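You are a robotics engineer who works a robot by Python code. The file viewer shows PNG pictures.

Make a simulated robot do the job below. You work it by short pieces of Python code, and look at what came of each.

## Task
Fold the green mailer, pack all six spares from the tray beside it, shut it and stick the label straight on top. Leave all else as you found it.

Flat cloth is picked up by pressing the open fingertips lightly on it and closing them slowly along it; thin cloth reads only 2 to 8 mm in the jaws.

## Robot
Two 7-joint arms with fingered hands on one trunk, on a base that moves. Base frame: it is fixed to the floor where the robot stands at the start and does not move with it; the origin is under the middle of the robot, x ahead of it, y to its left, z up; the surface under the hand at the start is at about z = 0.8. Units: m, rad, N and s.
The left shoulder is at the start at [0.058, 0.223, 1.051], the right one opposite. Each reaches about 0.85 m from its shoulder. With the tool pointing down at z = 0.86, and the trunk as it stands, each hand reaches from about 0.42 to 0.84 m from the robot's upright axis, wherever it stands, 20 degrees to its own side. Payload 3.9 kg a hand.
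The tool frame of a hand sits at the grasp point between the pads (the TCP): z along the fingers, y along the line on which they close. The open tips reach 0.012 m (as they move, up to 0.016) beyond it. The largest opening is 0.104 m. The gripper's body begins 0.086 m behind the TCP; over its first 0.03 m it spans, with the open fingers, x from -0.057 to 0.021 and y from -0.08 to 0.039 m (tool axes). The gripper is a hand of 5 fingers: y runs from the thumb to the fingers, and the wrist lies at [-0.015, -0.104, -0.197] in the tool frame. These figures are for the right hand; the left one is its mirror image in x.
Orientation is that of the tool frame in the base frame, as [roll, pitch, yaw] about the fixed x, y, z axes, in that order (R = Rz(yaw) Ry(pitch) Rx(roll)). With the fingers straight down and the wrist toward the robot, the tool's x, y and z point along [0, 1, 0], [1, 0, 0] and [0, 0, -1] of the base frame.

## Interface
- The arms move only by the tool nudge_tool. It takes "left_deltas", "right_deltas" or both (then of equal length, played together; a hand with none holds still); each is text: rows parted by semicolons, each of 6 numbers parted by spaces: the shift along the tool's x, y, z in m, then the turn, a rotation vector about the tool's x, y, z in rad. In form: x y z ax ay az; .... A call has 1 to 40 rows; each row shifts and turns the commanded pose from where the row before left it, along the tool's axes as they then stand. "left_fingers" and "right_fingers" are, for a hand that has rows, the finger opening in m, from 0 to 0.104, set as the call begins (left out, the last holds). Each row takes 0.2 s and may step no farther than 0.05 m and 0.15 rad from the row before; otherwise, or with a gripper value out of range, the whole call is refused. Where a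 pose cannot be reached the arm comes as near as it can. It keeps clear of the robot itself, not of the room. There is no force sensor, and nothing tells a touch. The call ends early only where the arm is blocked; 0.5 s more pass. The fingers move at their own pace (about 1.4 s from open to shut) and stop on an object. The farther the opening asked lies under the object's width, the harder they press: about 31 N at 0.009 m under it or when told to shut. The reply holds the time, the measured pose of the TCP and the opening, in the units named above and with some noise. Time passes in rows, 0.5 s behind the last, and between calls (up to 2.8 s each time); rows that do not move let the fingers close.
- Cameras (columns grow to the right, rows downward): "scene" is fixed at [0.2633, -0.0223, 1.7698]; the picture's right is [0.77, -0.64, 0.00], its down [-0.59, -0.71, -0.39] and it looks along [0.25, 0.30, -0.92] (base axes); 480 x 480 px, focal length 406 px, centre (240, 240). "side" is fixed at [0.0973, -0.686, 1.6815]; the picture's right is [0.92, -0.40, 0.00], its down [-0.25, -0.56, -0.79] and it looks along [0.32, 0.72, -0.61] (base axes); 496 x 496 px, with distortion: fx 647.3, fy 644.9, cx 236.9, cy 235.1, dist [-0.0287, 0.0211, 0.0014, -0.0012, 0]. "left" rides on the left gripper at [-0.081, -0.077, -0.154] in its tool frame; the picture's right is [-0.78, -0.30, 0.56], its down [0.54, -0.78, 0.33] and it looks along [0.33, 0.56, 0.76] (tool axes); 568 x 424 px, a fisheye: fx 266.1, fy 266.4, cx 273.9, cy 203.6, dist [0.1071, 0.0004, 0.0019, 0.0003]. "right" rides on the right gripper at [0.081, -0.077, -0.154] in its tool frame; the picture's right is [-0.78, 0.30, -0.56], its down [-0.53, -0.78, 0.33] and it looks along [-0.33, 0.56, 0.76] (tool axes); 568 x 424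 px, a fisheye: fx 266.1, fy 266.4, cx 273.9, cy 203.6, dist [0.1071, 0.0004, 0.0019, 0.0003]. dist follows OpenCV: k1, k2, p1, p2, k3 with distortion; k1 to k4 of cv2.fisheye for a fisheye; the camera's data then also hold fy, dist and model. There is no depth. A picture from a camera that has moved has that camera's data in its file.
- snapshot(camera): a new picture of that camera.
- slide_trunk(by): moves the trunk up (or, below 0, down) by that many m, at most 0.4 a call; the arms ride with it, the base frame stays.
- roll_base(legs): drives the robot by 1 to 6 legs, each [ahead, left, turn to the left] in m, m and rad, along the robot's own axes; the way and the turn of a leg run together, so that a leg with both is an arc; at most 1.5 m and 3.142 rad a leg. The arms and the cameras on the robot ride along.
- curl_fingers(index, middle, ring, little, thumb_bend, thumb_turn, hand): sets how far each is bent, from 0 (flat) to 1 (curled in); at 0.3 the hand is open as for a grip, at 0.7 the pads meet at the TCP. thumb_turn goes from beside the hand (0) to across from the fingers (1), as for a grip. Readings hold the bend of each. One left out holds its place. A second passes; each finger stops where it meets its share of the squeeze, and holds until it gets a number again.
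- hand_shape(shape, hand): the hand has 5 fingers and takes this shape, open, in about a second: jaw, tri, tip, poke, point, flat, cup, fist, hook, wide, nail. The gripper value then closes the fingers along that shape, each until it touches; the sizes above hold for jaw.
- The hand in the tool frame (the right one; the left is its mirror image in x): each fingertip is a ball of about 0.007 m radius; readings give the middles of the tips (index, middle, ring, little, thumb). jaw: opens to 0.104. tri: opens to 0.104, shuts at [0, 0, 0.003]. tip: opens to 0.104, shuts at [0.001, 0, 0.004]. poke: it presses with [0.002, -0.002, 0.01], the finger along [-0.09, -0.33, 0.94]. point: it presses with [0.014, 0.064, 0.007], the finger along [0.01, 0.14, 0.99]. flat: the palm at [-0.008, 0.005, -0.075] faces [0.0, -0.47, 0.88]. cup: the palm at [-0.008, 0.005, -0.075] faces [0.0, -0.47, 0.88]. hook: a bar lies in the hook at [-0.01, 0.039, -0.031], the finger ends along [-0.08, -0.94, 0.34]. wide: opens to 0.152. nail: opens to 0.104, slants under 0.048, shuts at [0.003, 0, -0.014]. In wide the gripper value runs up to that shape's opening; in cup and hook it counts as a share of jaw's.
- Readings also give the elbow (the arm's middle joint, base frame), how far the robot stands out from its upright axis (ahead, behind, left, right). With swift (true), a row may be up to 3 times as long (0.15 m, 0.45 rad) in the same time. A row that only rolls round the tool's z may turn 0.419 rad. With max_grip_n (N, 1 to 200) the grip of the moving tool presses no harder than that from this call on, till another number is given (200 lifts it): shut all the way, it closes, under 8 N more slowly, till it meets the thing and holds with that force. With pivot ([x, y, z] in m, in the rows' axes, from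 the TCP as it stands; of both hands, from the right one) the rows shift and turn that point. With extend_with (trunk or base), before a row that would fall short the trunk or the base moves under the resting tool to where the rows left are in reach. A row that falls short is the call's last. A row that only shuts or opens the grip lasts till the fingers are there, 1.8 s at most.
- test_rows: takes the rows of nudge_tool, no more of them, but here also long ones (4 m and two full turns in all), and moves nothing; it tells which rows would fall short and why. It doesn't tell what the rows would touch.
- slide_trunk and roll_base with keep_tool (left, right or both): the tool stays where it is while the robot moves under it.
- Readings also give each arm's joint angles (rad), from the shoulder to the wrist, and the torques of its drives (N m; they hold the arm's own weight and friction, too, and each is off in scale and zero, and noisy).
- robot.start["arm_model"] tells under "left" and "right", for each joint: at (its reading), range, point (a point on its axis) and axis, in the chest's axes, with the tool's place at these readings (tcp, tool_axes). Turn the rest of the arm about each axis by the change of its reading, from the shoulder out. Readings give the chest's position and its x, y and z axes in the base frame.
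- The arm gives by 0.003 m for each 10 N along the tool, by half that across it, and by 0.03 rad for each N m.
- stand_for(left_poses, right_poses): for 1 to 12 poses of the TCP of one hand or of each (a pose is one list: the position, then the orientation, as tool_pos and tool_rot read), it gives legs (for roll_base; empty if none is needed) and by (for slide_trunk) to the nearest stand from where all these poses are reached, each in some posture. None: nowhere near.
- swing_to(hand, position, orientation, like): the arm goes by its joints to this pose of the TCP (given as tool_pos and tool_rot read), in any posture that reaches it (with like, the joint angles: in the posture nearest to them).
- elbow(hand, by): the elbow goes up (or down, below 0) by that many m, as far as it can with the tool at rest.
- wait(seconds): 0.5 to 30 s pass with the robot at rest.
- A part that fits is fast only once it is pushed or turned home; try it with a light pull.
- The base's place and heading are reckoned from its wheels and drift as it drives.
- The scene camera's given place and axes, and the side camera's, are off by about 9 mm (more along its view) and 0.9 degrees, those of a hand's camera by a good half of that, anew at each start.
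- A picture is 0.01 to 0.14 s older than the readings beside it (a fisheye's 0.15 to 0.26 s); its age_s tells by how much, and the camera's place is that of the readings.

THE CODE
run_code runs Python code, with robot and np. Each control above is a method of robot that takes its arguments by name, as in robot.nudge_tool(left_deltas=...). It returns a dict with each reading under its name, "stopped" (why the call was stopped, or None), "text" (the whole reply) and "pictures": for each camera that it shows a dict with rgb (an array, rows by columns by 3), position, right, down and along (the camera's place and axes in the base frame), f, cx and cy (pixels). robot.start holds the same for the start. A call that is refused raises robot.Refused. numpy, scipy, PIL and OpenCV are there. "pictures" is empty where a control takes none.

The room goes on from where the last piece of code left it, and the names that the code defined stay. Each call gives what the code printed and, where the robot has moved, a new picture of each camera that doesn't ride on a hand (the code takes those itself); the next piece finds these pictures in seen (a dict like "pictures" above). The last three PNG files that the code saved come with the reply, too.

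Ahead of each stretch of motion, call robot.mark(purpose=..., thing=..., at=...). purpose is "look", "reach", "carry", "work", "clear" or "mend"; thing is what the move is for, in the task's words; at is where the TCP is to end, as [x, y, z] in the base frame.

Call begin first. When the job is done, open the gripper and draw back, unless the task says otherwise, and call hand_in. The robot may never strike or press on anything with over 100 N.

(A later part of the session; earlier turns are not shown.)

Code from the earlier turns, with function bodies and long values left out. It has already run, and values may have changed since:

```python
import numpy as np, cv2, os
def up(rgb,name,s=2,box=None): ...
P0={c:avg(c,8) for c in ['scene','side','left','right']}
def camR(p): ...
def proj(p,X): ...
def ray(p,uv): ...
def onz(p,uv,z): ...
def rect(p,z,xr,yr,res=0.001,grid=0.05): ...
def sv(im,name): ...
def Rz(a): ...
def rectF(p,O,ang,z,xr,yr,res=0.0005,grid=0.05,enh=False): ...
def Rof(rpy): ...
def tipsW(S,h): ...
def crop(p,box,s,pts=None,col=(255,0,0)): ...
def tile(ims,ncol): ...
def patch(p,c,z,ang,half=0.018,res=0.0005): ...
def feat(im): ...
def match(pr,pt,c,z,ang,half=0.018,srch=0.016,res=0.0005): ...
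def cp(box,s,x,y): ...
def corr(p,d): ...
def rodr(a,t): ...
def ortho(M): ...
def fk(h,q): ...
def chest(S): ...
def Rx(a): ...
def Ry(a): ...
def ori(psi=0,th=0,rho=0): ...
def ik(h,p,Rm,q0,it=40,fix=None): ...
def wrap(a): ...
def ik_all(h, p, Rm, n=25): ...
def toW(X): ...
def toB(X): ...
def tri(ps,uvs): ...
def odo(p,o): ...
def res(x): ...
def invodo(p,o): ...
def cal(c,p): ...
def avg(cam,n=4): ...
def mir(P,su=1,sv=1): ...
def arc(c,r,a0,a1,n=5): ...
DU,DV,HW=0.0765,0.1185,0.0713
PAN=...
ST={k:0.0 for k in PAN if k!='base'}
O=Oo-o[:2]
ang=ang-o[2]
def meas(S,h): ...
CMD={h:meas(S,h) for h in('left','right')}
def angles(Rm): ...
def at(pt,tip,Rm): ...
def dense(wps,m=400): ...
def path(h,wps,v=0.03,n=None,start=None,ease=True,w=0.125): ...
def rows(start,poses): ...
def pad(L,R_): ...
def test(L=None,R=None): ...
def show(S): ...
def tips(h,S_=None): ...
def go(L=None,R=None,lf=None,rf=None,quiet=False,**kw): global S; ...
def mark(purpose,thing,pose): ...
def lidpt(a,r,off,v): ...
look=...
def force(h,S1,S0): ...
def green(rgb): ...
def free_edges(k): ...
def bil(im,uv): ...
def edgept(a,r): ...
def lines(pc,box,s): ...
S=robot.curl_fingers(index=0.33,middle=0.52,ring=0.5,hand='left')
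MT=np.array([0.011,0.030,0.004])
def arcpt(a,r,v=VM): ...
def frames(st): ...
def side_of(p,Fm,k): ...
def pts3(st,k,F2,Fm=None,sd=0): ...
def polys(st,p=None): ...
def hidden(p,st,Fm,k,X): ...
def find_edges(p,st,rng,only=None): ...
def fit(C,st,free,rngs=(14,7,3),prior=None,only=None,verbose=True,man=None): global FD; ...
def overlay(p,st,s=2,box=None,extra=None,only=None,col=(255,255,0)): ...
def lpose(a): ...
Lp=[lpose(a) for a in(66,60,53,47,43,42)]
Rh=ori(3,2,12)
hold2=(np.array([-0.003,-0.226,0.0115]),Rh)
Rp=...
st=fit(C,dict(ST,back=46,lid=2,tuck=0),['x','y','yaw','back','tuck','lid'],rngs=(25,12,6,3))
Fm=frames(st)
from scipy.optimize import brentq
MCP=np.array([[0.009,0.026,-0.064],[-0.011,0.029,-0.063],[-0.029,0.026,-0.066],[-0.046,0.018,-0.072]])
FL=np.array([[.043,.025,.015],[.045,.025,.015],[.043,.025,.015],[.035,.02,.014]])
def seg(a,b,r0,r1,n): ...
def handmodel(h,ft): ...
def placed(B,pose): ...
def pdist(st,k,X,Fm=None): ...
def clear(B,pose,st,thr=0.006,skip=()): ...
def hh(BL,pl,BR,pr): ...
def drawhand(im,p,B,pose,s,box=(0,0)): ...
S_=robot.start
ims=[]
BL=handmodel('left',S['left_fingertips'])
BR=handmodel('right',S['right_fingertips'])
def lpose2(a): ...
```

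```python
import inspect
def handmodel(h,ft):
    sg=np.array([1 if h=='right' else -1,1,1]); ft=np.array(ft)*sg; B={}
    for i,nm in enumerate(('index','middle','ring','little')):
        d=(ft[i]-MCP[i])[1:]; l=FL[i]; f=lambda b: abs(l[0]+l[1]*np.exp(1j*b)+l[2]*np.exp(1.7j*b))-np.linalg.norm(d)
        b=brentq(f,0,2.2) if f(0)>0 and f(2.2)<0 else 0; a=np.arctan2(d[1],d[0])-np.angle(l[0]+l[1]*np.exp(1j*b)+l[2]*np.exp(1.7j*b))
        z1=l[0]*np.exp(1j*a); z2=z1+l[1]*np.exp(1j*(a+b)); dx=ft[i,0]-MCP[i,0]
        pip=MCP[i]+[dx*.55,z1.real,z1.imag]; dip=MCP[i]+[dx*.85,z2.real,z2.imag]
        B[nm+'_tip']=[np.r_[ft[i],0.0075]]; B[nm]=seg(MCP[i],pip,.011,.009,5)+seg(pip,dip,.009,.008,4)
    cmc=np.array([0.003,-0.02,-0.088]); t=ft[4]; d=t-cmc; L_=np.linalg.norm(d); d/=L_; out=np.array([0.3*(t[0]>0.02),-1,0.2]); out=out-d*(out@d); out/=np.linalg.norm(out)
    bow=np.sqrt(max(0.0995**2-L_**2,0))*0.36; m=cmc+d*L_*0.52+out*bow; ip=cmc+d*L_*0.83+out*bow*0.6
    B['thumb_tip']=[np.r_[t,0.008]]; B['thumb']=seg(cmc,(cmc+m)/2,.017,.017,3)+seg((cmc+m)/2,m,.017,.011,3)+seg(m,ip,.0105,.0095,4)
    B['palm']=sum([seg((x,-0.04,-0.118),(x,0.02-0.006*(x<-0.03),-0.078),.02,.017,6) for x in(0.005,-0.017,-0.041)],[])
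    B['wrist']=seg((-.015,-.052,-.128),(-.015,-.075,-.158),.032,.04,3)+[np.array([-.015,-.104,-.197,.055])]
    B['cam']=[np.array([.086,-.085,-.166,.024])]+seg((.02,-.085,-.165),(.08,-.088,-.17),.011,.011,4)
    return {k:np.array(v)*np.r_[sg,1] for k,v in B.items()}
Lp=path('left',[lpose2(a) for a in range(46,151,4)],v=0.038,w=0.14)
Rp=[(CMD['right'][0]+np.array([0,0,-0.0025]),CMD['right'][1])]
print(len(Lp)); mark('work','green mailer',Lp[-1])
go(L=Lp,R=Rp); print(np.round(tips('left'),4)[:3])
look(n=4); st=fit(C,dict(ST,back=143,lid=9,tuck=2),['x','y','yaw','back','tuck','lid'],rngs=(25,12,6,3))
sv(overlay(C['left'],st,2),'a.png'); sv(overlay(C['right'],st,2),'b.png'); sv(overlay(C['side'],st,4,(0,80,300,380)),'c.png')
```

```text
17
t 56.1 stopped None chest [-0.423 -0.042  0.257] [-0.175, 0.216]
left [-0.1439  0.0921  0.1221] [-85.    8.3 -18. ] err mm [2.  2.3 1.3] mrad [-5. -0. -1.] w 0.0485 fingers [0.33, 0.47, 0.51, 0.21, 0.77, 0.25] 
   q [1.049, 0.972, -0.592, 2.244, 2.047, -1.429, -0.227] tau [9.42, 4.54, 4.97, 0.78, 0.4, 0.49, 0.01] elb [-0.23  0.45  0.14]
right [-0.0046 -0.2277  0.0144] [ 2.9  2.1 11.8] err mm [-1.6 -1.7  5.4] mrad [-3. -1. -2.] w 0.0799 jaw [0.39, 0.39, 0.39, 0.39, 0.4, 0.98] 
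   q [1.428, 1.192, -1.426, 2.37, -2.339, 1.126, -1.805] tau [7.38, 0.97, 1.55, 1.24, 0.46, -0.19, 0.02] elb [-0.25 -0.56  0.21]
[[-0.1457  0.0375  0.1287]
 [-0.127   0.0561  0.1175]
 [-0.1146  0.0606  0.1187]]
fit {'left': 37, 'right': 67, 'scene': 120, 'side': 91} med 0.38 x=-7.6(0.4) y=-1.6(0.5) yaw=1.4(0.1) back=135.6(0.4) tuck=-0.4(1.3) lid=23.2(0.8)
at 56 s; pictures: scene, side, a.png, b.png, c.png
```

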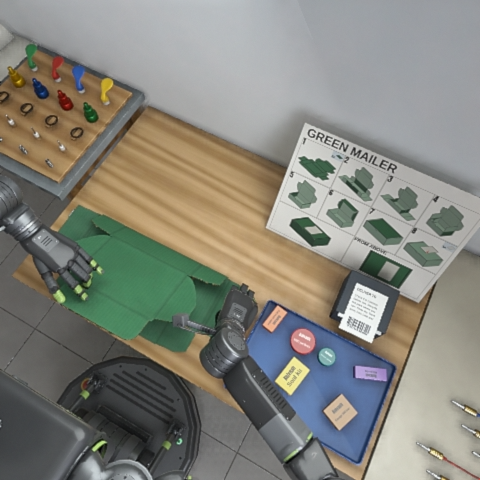

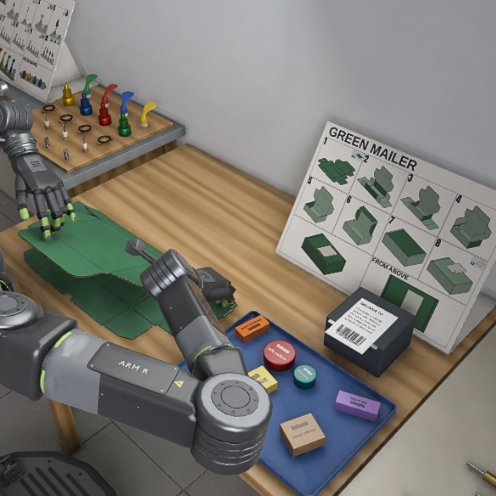

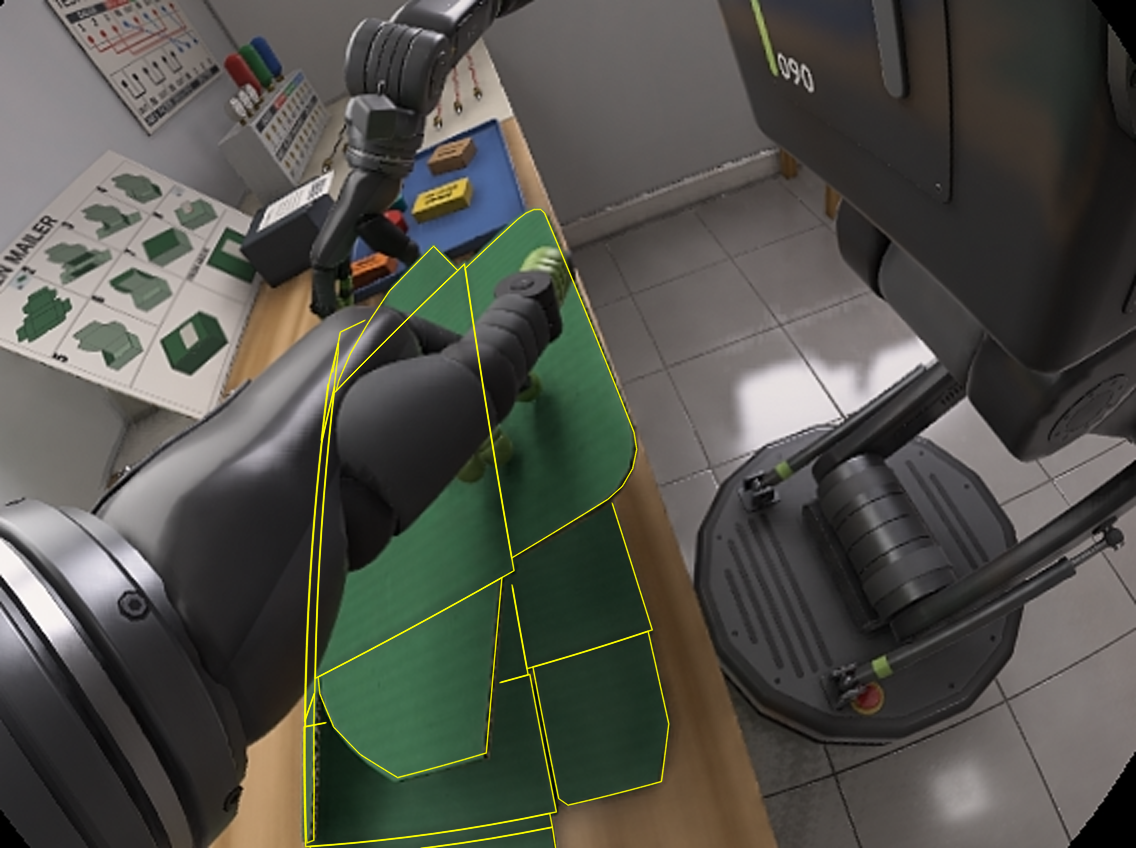

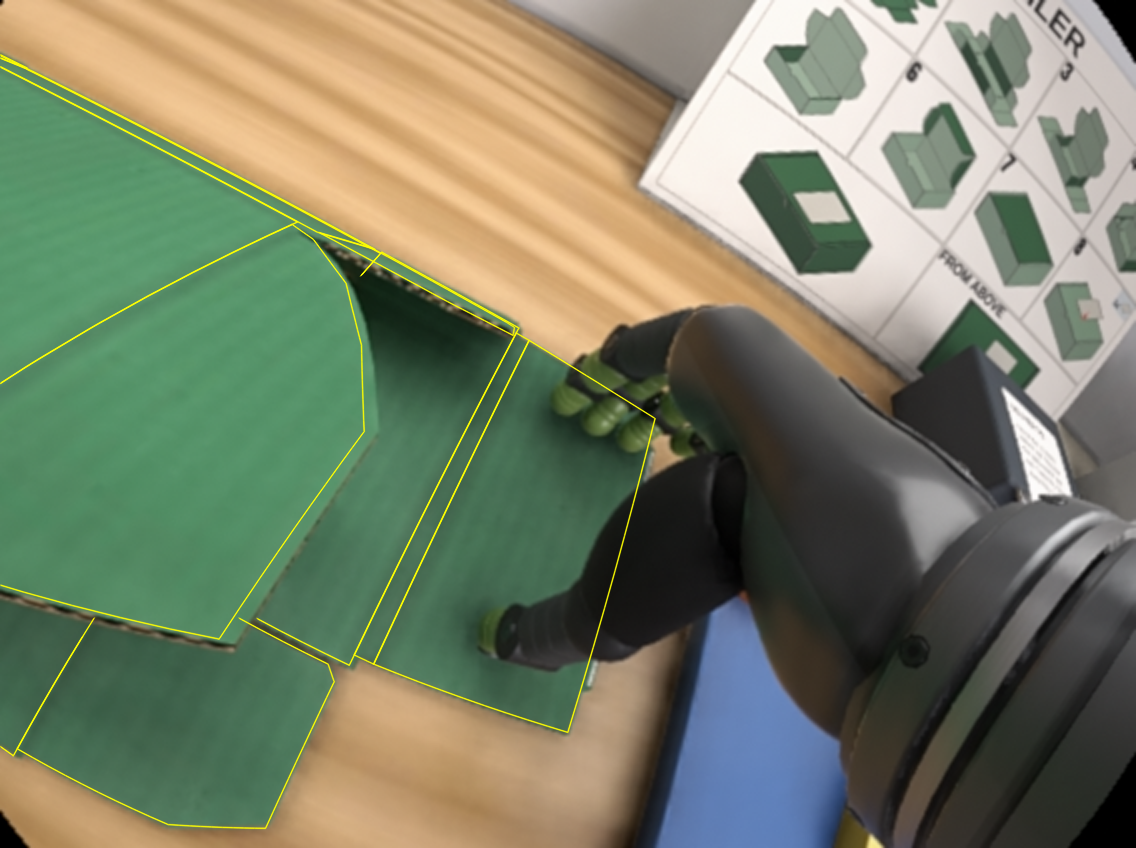

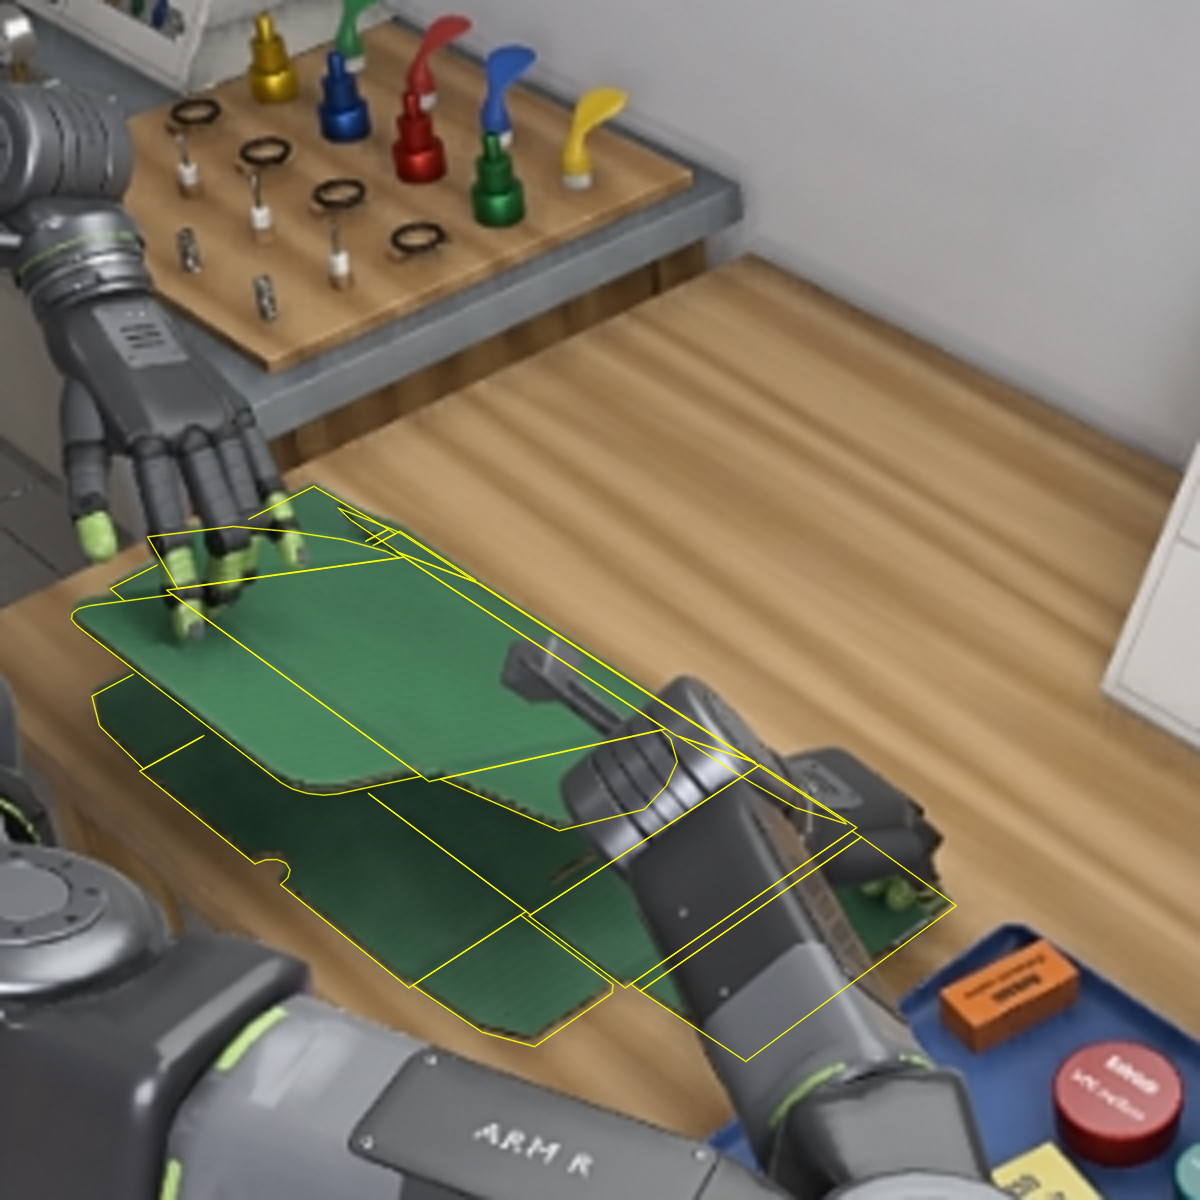

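```python
ST.update(st); MT=np.array([0.012,0.037,0.004]); BL=handmodel('left',S['left_fingertips'])
def onlid(b,l,s,v,off=0.0085):
    s2=dict(ST,back=b,lid=l,tuck=1); Fm=frames(s2); return Fm['lid'][0]@np.array([DU+HW+s,v,-off])+Fm['lid'][1],s2
W1=[(139,22,0.14,(-85,8,-17)),(145,19,0.10,(-85,8,-14)),(152,15,0.07,(-85,8,-10)),(158,12,0.05,(-85,8,-8))]
W2=[(150,12,0.075,(-85,8,-12)),(138,12,0.125,(-82,8,-18)),(122,11,0.17,(-72,9,-15)),(105,10,0.19,(-58,10,-8)),(90,9,0.195,(-45,10,-3)),(78,8,0.197,(-38,10,0)),(70,8,0.197,(-35,10,0))]
WP=[]
for b,l,s,o in W1+W2:
    pt,s2=onlid(b,l,s,0.062); WP.append(at(pt,MT,ori(*o))); print(b,np.round(pt,3),clear(BL,WP[-1],s2,0.006),[x for x in clear(BR,CMD['right'],s2,0.008) if 'inR' not in x and 'table' not in x])
La=path('left',WP[:4],v=0.025); La+=[La[-1]]; Lb=path('left',WP[4:],v=0.036,start=La[-1],w=0.14)
test(L=La+Lb)
```

```text
139 [-0.116  0.058  0.1  ] ['index_tip/lid 5', 'index_tip/tuck 3', 'middle_tip/lid -1', 'ring_tip/lid 4'] []
145 [-0.085  0.059  0.076] ['index_tip/lid 2', 'middle_tip/lid -1', 'ring_tip/lid 4'] []
152 [-0.062  0.059  0.057] ['index_tip/lid 2', 'middle_tip/lid -1', 'ring_tip/lid 4'] []
158 [-0.046  0.059  0.043] ['index_tip/lid 2', 'middle_tip/lid -1', 'ring_tip/lid 4'] []
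150 [-0.063  0.059  0.066] ['index_tip/lid 1', 'middle_tip/lid -1', 'ring_tip/lid 5'] []
138 [-0.09   0.058  0.117] ['index_tip/lid -0', 'index_tip/tuck 3', 'middle_tip/lid -1'] []
122 [-0.08   0.059  0.19 ] ['index_tip/tuck -3', 'middle_tip/tuck 1'] []
105 [-0.024  0.06   0.244] ['index_tip/tuck -3', 'index/tuck 6', 'middle_tip/tuck 2'] []
90 [0.045 0.062 0.265] ['index_tip/tuck 0', 'index/tuck 5', 'middle_tip/tuck 3'] []
78 [0.104 0.063 0.265] ['index_tip/tuck 2', 'index/tuck 3', 'middle_tip/tuck 3'] []
70 [0.141 0.064 0.257] ['index_tip/tuck 3', 'index/tuck 2', 'middle_tip/tuck 3', 'ring_tip/tuck 5'] []
every row is in reach
left fingertips at the last pose, as now bent (base frame): [[0.422, 0.467, 1.062], [0.409, 0.493, 1.057], [0.408, 0.506, 1.062], [0.437, 0.52, 1.089], [0.397, 0.428, 1.106]]
at 56 s; pictures: scene, side
```

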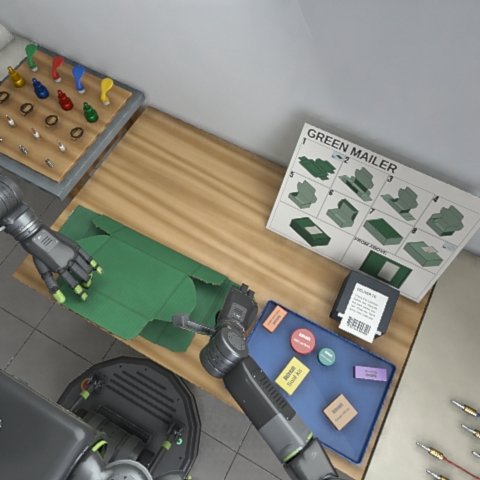

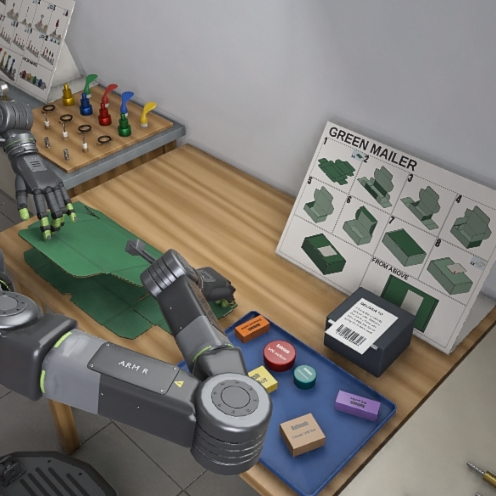

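```python
mark('work','green mailer',La[-1])
go(L=La); print(np.round(tips('left'),4)[:3])
look(n=3); st=fit(C,dict(ST,back=155,lid=14,tuck=1),['x','y','yaw','back','tuck','lid'],rngs=(25,12,6,3))
sv(overlay(C['left'],st,2),'a.png'); sv(overlay(C['right'],st,2),'b.png')
```

```text
t 58.2 stopped None chest [-0.423 -0.042  0.257] [-0.175, 0.216]
left [-0.0581  0.0967  0.0456] [-85.    8.5  -7.9] err mm [2.9 1.  2.1] mrad [-8. -2. -0.] w 0.0481 fingers [0.33, 0.48, 0.5, 0.21, 0.77, 0.25] 
   q [0.946, 0.899, -0.663, 2.047, 1.789, -1.372, -0.534] tau [9.34, 6.02, 5.3, 1.15, -0.22, 0.55, -0.03] elb [-0.23  0.43  0.11]
right [-0.0037 -0.226   0.0149] [ 2.9  2.1 11.9] err mm [-0.7 -0.   5.9] mrad [-1. -1. -2.] w 0.081 jaw [0.39, 0.39, 0.39, 0.39, 0.39, 0.98] 
   q [1.426, 1.19, -1.426, 2.37, -2.339, 1.124, -1.803] tau [7.01, 0.76, 1.54, 1.41, 0.43, 0.18, -0.07] elb [-0.24 -0.56  0.21]
[[-0.0596  0.042   0.0513]
 [-0.0413  0.0629  0.0437]
 [-0.0291  0.0658  0.0461]]
fit {'left': 90, 'right': 58, 'scene': 143, 'side': 92} med 0.33 x=-4.2(0.4) y=0.0(0.5) yaw=0.5(0.1) back=139.1(0.3) tuck=1.1(1.7) lid=53.2(0.6)
at 58 s; pictures: scene, side, a.png, b.png
```

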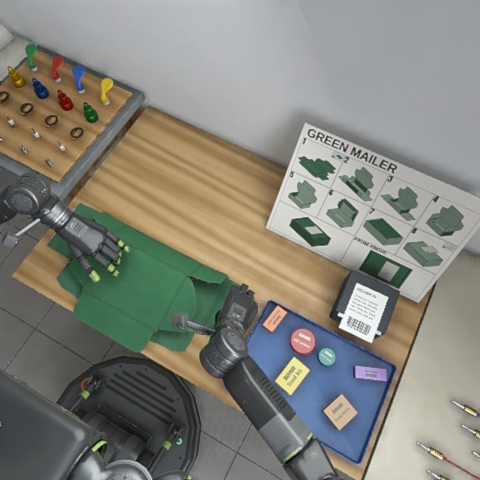

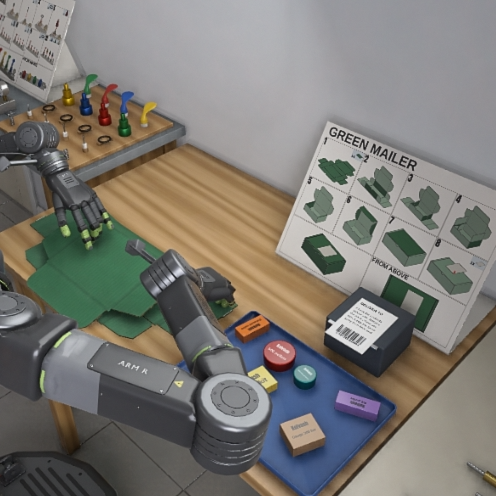

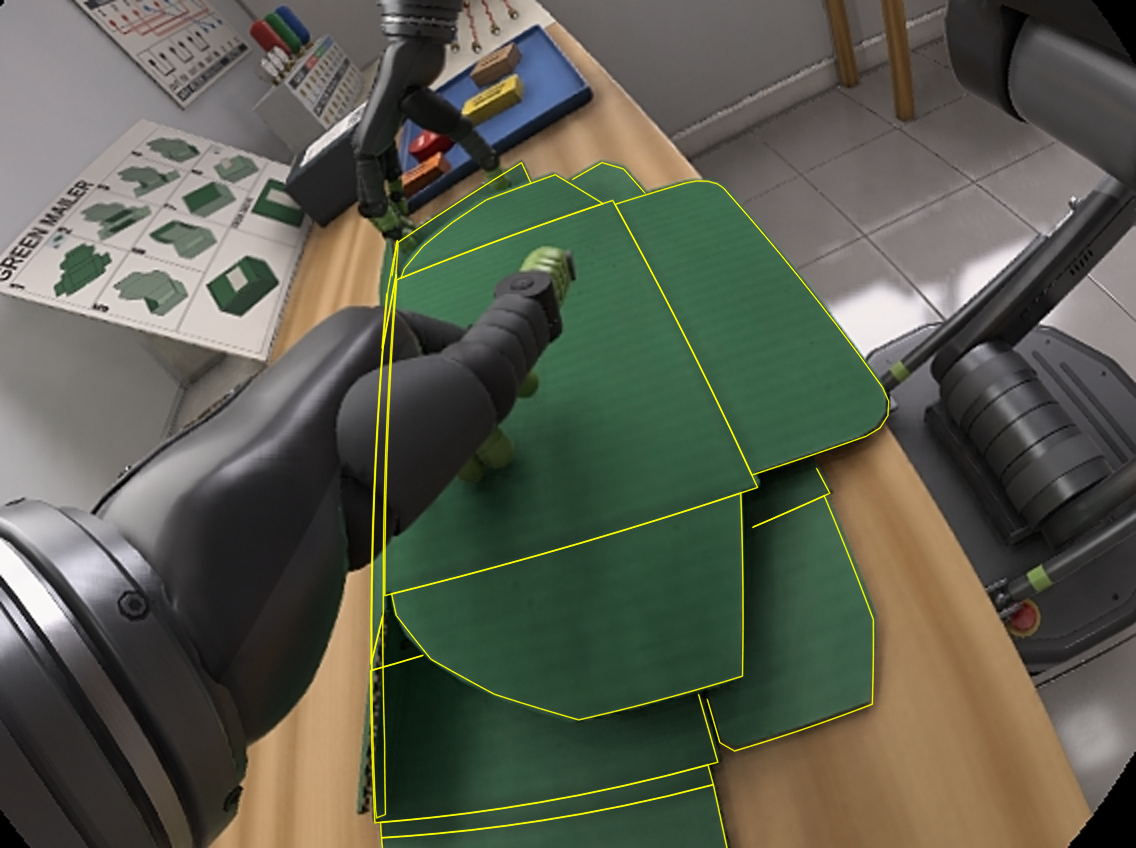

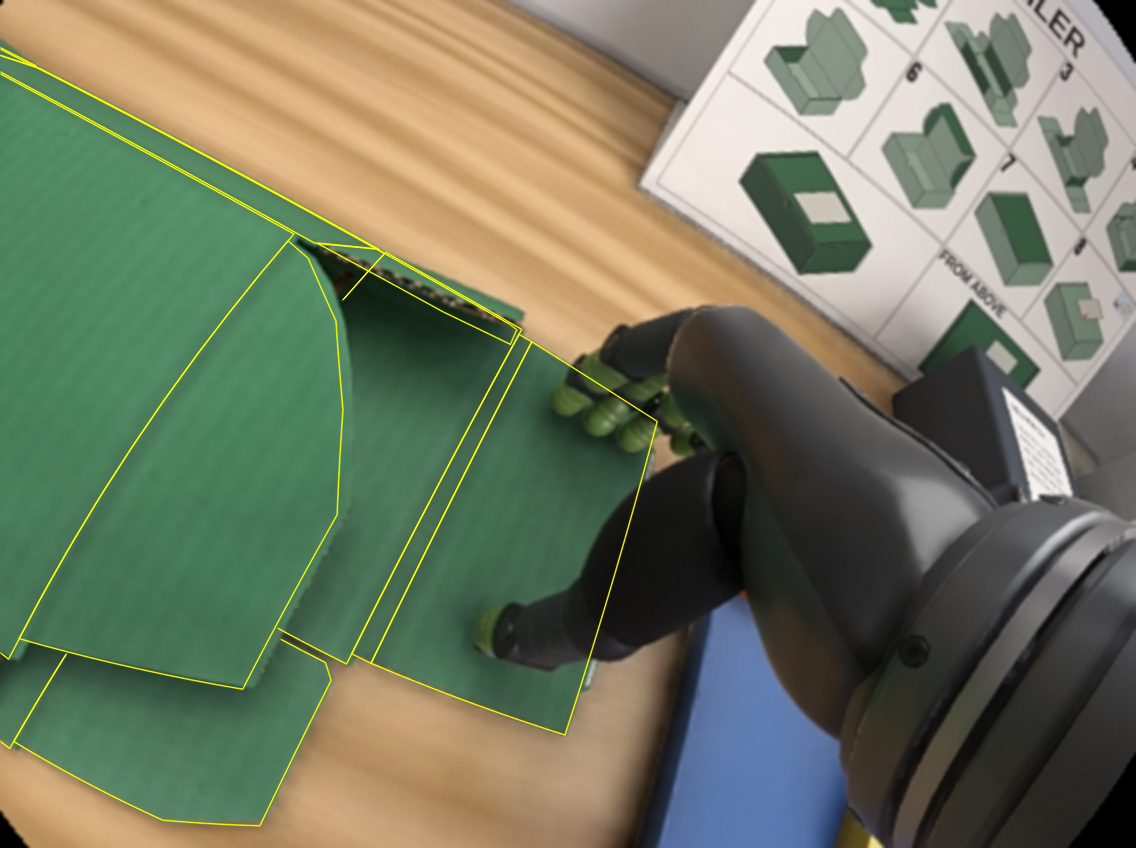

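```python
W2=[(136,46,0.075,(-85,8,-8)),(134,36,0.115,(-85,8,-12)),(124,30,0.155,(-82,8,-16)),(110,27,0.18,(-72,9,-14)),(95,25,0.19,(-60,10,-8)),(80,23,0.195,(-48,10,-3)),(68,20,0.197,(-40,10,0)),(60,18,0.199,(-36,10,0))]
WP=[]
for b,l,s,o in W2:
    pt,s2=onlid(b,l,s,0.062,0.011); WP.append(at(pt,MT,ori(*o))); print(b,np.round(pt,3),clear(BL,WP[-1],s2,0.004))
Lb=path('left',WP,v=0.036,w=0.14); test(L=Lb)
mark('clear','green mailer',Lb[-1])
go(L=Lb); print(np.round(tips('left'),4)[:3])
look(n=3); st=fit(C,dict(ST,back=72,lid=18,tuck=1),['x','y','yaw','back','tuck','lid'],rngs=(35,18,8,3))
Fm=frames(st); print('gap',[round(float(((t-Fm['tuck'][1])@Fm['tuck'][0])[2]),4) for t in tips('left')])
sv(overlay(C['left'],st,2),'a.png'); sv(overlay(C['right'],st,2),'b.png')
```

```text
136 [-0.059  0.059  0.057] ['middle_tip/lid 0', 'ring_tip/lid 3']
134 [-0.093  0.058  0.081] ['middle_tip/lid 1']
124 [-0.107  0.058  0.136] ['index_tip/tuck 3', 'middle_tip/lid 2', 'middle_tip/tuck 2']
110 [-0.081  0.059  0.197] ['index_tip/tuck 1', 'middle_tip/tuck 3']
95 [-0.024  0.06   0.24 ] ['index_tip/tuck -0']
80 [0.047 0.062 0.262] ['index_tip/tuck 2']
68 [0.112 0.063 0.262] []
60 [0.155 0.064 0.253] []
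every row is in reach
left fingertips at the last pose, as now bent (base frame): [[0.435, 0.473, 1.058], [0.421, 0.498, 1.054], [0.422, 0.51, 1.058], [0.451, 0.525, 1.086], [0.409, 0.434, 1.102]]
t 61.6 stopped None chest [-0.422 -0.042  0.256] [-0.175, 0.216]
left [0.1219 0.0771 0.2516] [-36.   10.2   0. ] err mm [3.8 0.7 0.7] mrad [-2. -3.  1.] w 0.0481 fingers [0.33, 0.48, 0.5, 0.21, 0.77, 0.25] 
   q [1.656, 0.646, -0.866, 1.726, 1.295, -1.459, 0.34] tau [14.6, 1.2, 6.85, 0.65, -0.34, 0.92, 0.02] elb [-0.12  0.37  0.24]
right [-0.0039 -0.2263  0.0146] [ 2.7  2.1 12.1] err mm [-0.9 -0.3  5.6] mrad [ 2. -1. -5.] w 0.0795 jaw [0.39, 0.39, 0.39, 0.39, 0.4, 0.98] 
   q [1.426, 1.189, -1.426, 2.374, -2.344, 1.127, -1.794] tau [7.04, 1.95, 1.31, 0.33, 0.08, 0.26, -0.19] elb [-0.24 -0.56  0.21]
[[0.1623 0.0405 0.2582]
 [0.1603 0.0692 0.2527]
 [0.1645 0.0807 0.2571]]
fit {'left': 63, 'right': 71, 'scene': 136, 'side': 182} med 0.35 x=-3.6(0.4) y=-0.7(0.5) yaw=0.6(0.1) back=77.8(0.4) tuck=-62.9(2.5) lid=25.5(0.5)
gap [-0.0375, -0.0405, -0.0399, -0.0398, 0.0196]
at 62 s; pictures: scene, side, a.png, b.png
```

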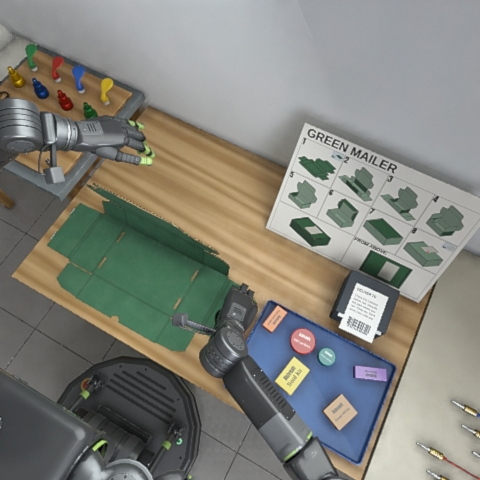

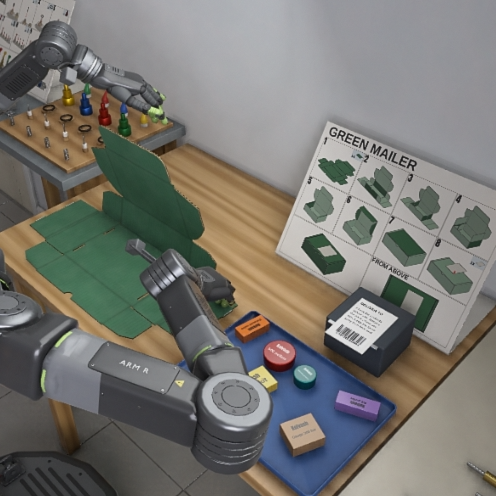

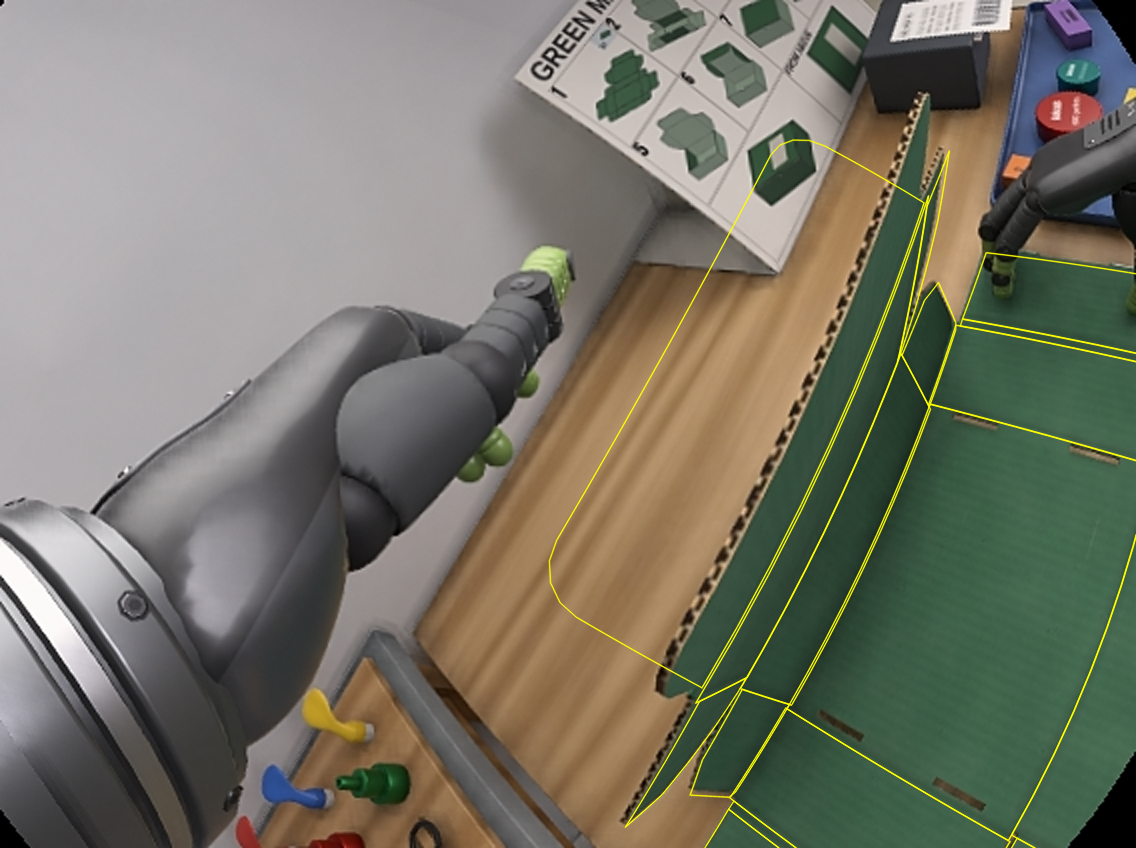

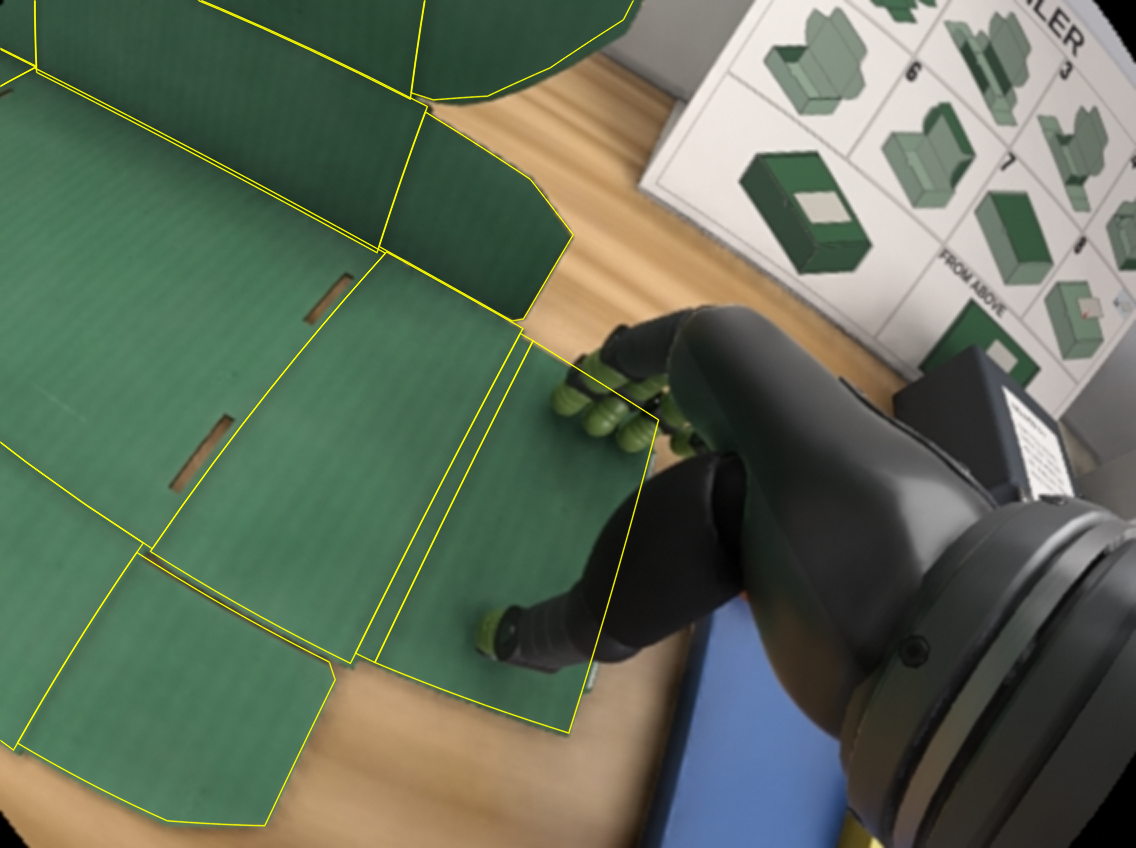

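```python
st=fit(C,dict(st,tuck=0),['x','y','yaw','back','tuck','lid'],rngs=(5,3)); ST.update(st)
print('front edge',toW(onz(C['scene'],[[20,282],[120,341],[200,383]],0.799)).round(4))
print('left edge',toW(onz(C['scene'],[[20,266],[50,229],[110,152]],0.799)).round(4))
X,e=tri([C['scene'],C['side']],[(62,197),(63,188)]); print('neighbour corner',toW(X).round(3),e)
sv(rectF(C['scene'],O,ang,0.799,(-0.25,0.15),(-0.05,0.45),res=0.0006),'a.png')
TH40=np.array([0,-0.028,0.004]); Bx=np.array([-0.064,0.05,0])
KL_={'frontin':at(Bx+[-0.135,0.06,-0.03],TH40,ori(-35,55)),'front135':at(Bx+[-0.04,0.06,0.05],TH40,ori(-20,0)),'ear':(Bx+[0.1,0.19,0.05],ori(0,10)),'ear2':(Bx+[-0.1,0.19,0.05],ori(0,0)),'ear3':(Bx+[-0.035,0.09,0.05],ori(0,0)),'flapin':at(Bx+[-0.01,0.255,-0.03],TH40,ori(-90,50)),'top':(Bx+[-0.015,0.15,0.12],ori(-90,30)),'pinch':(Bx+[-0.015,0.115,0.028],ori(-90,0)),'hold':(Bx+[0,0.05,0.012],ori(-75,0))}
KR_={'hold':(Bx+[0.012,-0.06,0.012],ori(75,0)),'ear':(Bx+[0.1,-0.19,0.05],ori(0,10)),'ear2':(Bx+[-0.1,-0.19,0.05],ori(0,0)),'ear3':(Bx+[-0.035,-0.09,0.05],ori(0,0)),'flapin':at(Bx+[-0.01,-0.255,0.01],TH40,ori(90,45)),'pinch':(Bx+[-0.015,-0.115,0.028],ori(90,0))}
for su,sv_ in((-0.50,0.0),(-0.55,0.0)):
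  for cz,cx,tilt in((0.258,0.019,9.7),(0.34,0.0,6),(0.42,-0.02,2)):
    cP=np.array([su+cx,sv_,cz]); cRR=Ry(np.radians(tilt)); out=[]
    for h,K in(('left',KL_),('right',KR_)):
      for n,(p,Rm) in K.items():
        o=ik_all(h,cRR.T@(np.array(p)-cP),cRR.T@Rm,15); out.append('%s:%s'%(n,'%.2f'%max(k[0] for k in o) if o else 'X'))
      out.append('|')
    print(su,cz,' '.join(out))
```

```text
fit {'left': 94, 'right': 63, 'scene': 167, 'side': 214} med 0.33 x=-3.6(0.4) y=-0.7(0.4) yaw=0.6(0.1) back=77.7(0.3) tuck=0.2(0.5) lid=25.5(0.5)
front edge [[-0.1883  0.26   -0.002 ]
 [-0.187  -0.0427 -0.002 ]
 [-0.1765 -0.2569 -0.002 ]]
left edge [[-0.1555  0.288  -0.002 ]
 [-0.0374  0.2875 -0.002 ]
 [ 0.2374  0.2923 -0.002 ]]
neighbour corner [[0.045 0.302 0.027]] [2.1, 2.1]
-0.5 0.258 frontin:0.04 front135:0.17 ear:0.40 ear2:-0.19 ear3:0.05 flapin:0.53 top:0.68 pinch:0.55 hold:0.49 | hold:0.60 ear:0.42 ear2:-0.16 ear3:0.21 flapin:0.83 pinch:0.55 |
-0.5 0.34 frontin:0.34 front135:0.27 ear:0.53 ear2:-0.06 ear3:0.16 flapin:0.40 top:0.80 pinch:0.68 hold:0.64 | hold:0.75 ear:0.55 ear2:-0.03 ear3:0.31 flapin:0.89 pinch:0.68 |
-0.5 0.42 frontin:0.68 front135:0.46 ear:0.73 ear2:0.15 ear3:0.36 flapin:X top:0.84 pinch:0.81 hold:0.86 | hold:0.90 ear:0.75 ear2:0.17 ear3:0.49 flapin:0.77 pinch:0.89 |
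-0.55 0.258 frontin:0.11 front135:0.34 ear:0.59 ear2:-0.02 ear3:0.16 flapin:0.43 top:0.75 pinch:0.60 hold:0.69 | hold:0.80 ear:0.61 ear2:0.00 ear3:0.36 flapin:0.88 pinch:0.76 |
-0.55 0.34 frontin:0.41 front135:0.45 ear:0.73 ear2:0.10 ear3:0.33 flapin:0.25 top:0.76 pinch:0.68 hold:0.80 | hold:0.91 ear:0.74 ear2:0.12 ear3:0.47 flapin:0.80 pinch:0.90 |
-0.55 0.42 frontin:0.75 front135:0.63 ear:0.94 ear2:0.29 ear3:0.52 flapin:X top:0.73 pinch:0.75 hold:0.90 | hold:0.82 ear:0.95 ear2:0.31 ear3:0.65 flapin:0.63 pinch:0.96 |
at 62 s; pictures: a.png
```

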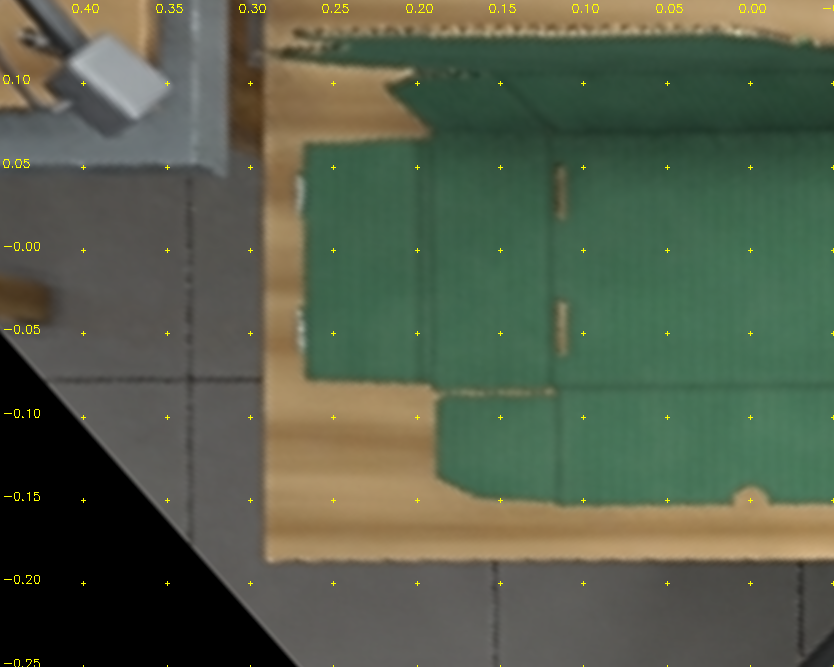

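```python
BL=handmodel('left',S['left_fingertips']); BR=handmodel('right',S['right_fingertips'])
Lp=path('left',[(np.array([0.11,0.17,0.262]),ori(-36,12)),(np.array([0.03,0.25,0.245]),ori(-35,22)),(np.array([-0.06,0.25,0.19]),ori(-35,32))],v=0.038)
Rp=path('right',[(np.array([-0.004,-0.222,0.04]),ori(12,2,10)),(np.array([-0.01,-0.17,0.075]),ori(45,0,4))],n=len(Lp))
for a,b in zip(Lp,Rp):
    c=clear(BL,a,ST,0.012)+[x for x in clear(BR,b,ST,0.008) if 'inR' not in x and 'table' not in x]
    if c: print(np.round(a[0],3),c)
test(L=Lp,R=Rp); mark('clear','green mailer',Lp[-1])
go(L=Lp,R=Rp,quiet=True)
S=robot.hand_shape(shape='jaw',hand='left')
def carry_cmd(Sa,Sb):
    # the commanded poses ride with the base
    xa,ya,ha=Sa['robot x, y, heading']; xb,yb,hb=Sb['robot x, y, heading']; Rd=Rz(hb-ha)
    for h in CMD:
        p=Rd@(toB(CMD[h][0])[0]-[xa,ya,0])+[xb,yb,0]; CMD[h]=(toW(p)[0],Rd@CMD[h][1])
Sa=S; mark('reach','green mailer',CMD['left'][0]+[-0.11,0.06,0])
S=robot.roll_base(legs=[[-0.11,0.06,0.0]]); carry_cmd(Sa,S); show(S)
S=robot.slide_trunk(by=0.13,keep_tool='both'); show(S); print(S['chest axes'],S['robot x, y, heading'])
look(n=4); st=fit({c:C[c] for c in('left','right')},ST,['x','y','yaw'],rngs=(14,6,3)); st2=fit({c:C[c] for c in('scene','side')},ST,['x','y','yaw'],rngs=(14,6,3))
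sv(overlay(C['left'],st,2),'a.png'); sv(overlay(C['right'],st,2),'b.png')
```

```text
every row is in reach
left fingertips at the last pose, as now bent (base frame): [[0.2, 0.572, 1.017], [0.189, 0.597, 1.005], [0.188, 0.609, 1.009], [0.205, 0.627, 1.043], [0.16, 0.536, 1.052]]
right fingertips at the last pose, as now bent (base frame): [[0.365, 0.26, 0.872], [0.38, 0.253, 0.87], [0.396, 0.248, 0.873], [0.412, 0.242, 0.887], [0.332, 0.171, 0.872]]
t 67.6 stopped None chest [-0.532  0.017  0.256] [-0.175, 0.216]
left [-0.1687  0.3077  0.1897] [-34.7  32.2  -0.1] err mm [ 4.2 -1.  -0.3] mrad [-4. -2.  2.] w 0.0941 jaw [0.32, 0.3, 0.3, 0.3, 0.35, 0.97] 
   q [1.29, 1.991, -1.021, 2.405, 2.224, -0.358, -0.463] tau [1.23, 5.54, 5.87, -1.71, 0.17, 1.02, -0.01] elb [-0.6   0.55  0.31]
right [-0.1215 -0.1114  0.0749] [44.9 -0.   3.8] err mm [ 0.6 -0.2 -0.1] mrad [-3. -2. -3.] w 0.0789 jaw [0.39, 0.39, 0.39, 0.39, 0.4, 0.99] 
   q [1.66, 1.04, -1.403, 2.222, -1.758, 1.058, -2.67] tau [13.11, -0.18, 5.91, -0.02, -0.4, -0.65, 0.08] elb [-0.31 -0.48  0.24]
t 70.3 stopped None chest [-0.573  0.016  0.39 ] [-0.305, 0.086]
left [-0.1666  0.3077  0.1899] [-34.7  32.1  -0.1] err mm [ 6.3 -1.1 -0.1] mrad [-3. -1.  2.] w 0.0941 jaw [0.32, 0.3, 0.3, 0.3, 0.35, 0.97] 
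   q [1.269, 1.742, -1.616, 2.274, 2.166, -0.07, -0.813] tau [3.49, 4.7, 6.65, 1.61, 0.0, 0.63, 0.05] elb [-0.57  0.57  0.4 ]
right [-0.1203 -0.112   0.0726] [44.9 -0.2  3.9] err mm [ 1.7 -0.9 -2.4] mrad [-4.  1. -3.] w 0.0789 jaw [0.39, 0.39, 0.39, 0.39, 0.4, 0.99] 
   q [1.307, 0.948, -1.609, 1.997, -2.026, 0.763, -2.726] tau [15.27, 1.83, 6.18, 2.02, -0.17, -0.62, 0.13] elb [-0.33 -0.46  0.32]
[[0.9277, 0.3722, -0.0285], [-0.3724, 0.9281, -0.0008], [0.0262, 0.0113, 0.9996]] [-0.2201, 0.1894, 0.38]
fit {'left': 261, 'right': 179} med 0.21 x=-2.8(0.4) y=-3.2(0.5) yaw=0.4(0.1)
fit {'scene': 189, 'side': 224} med 0.3 x=-1.9(0.8) y=3.2(0.8) yaw=0.5(0.1)
at 72 s; pictures: scene, side, a.png, b.png
```

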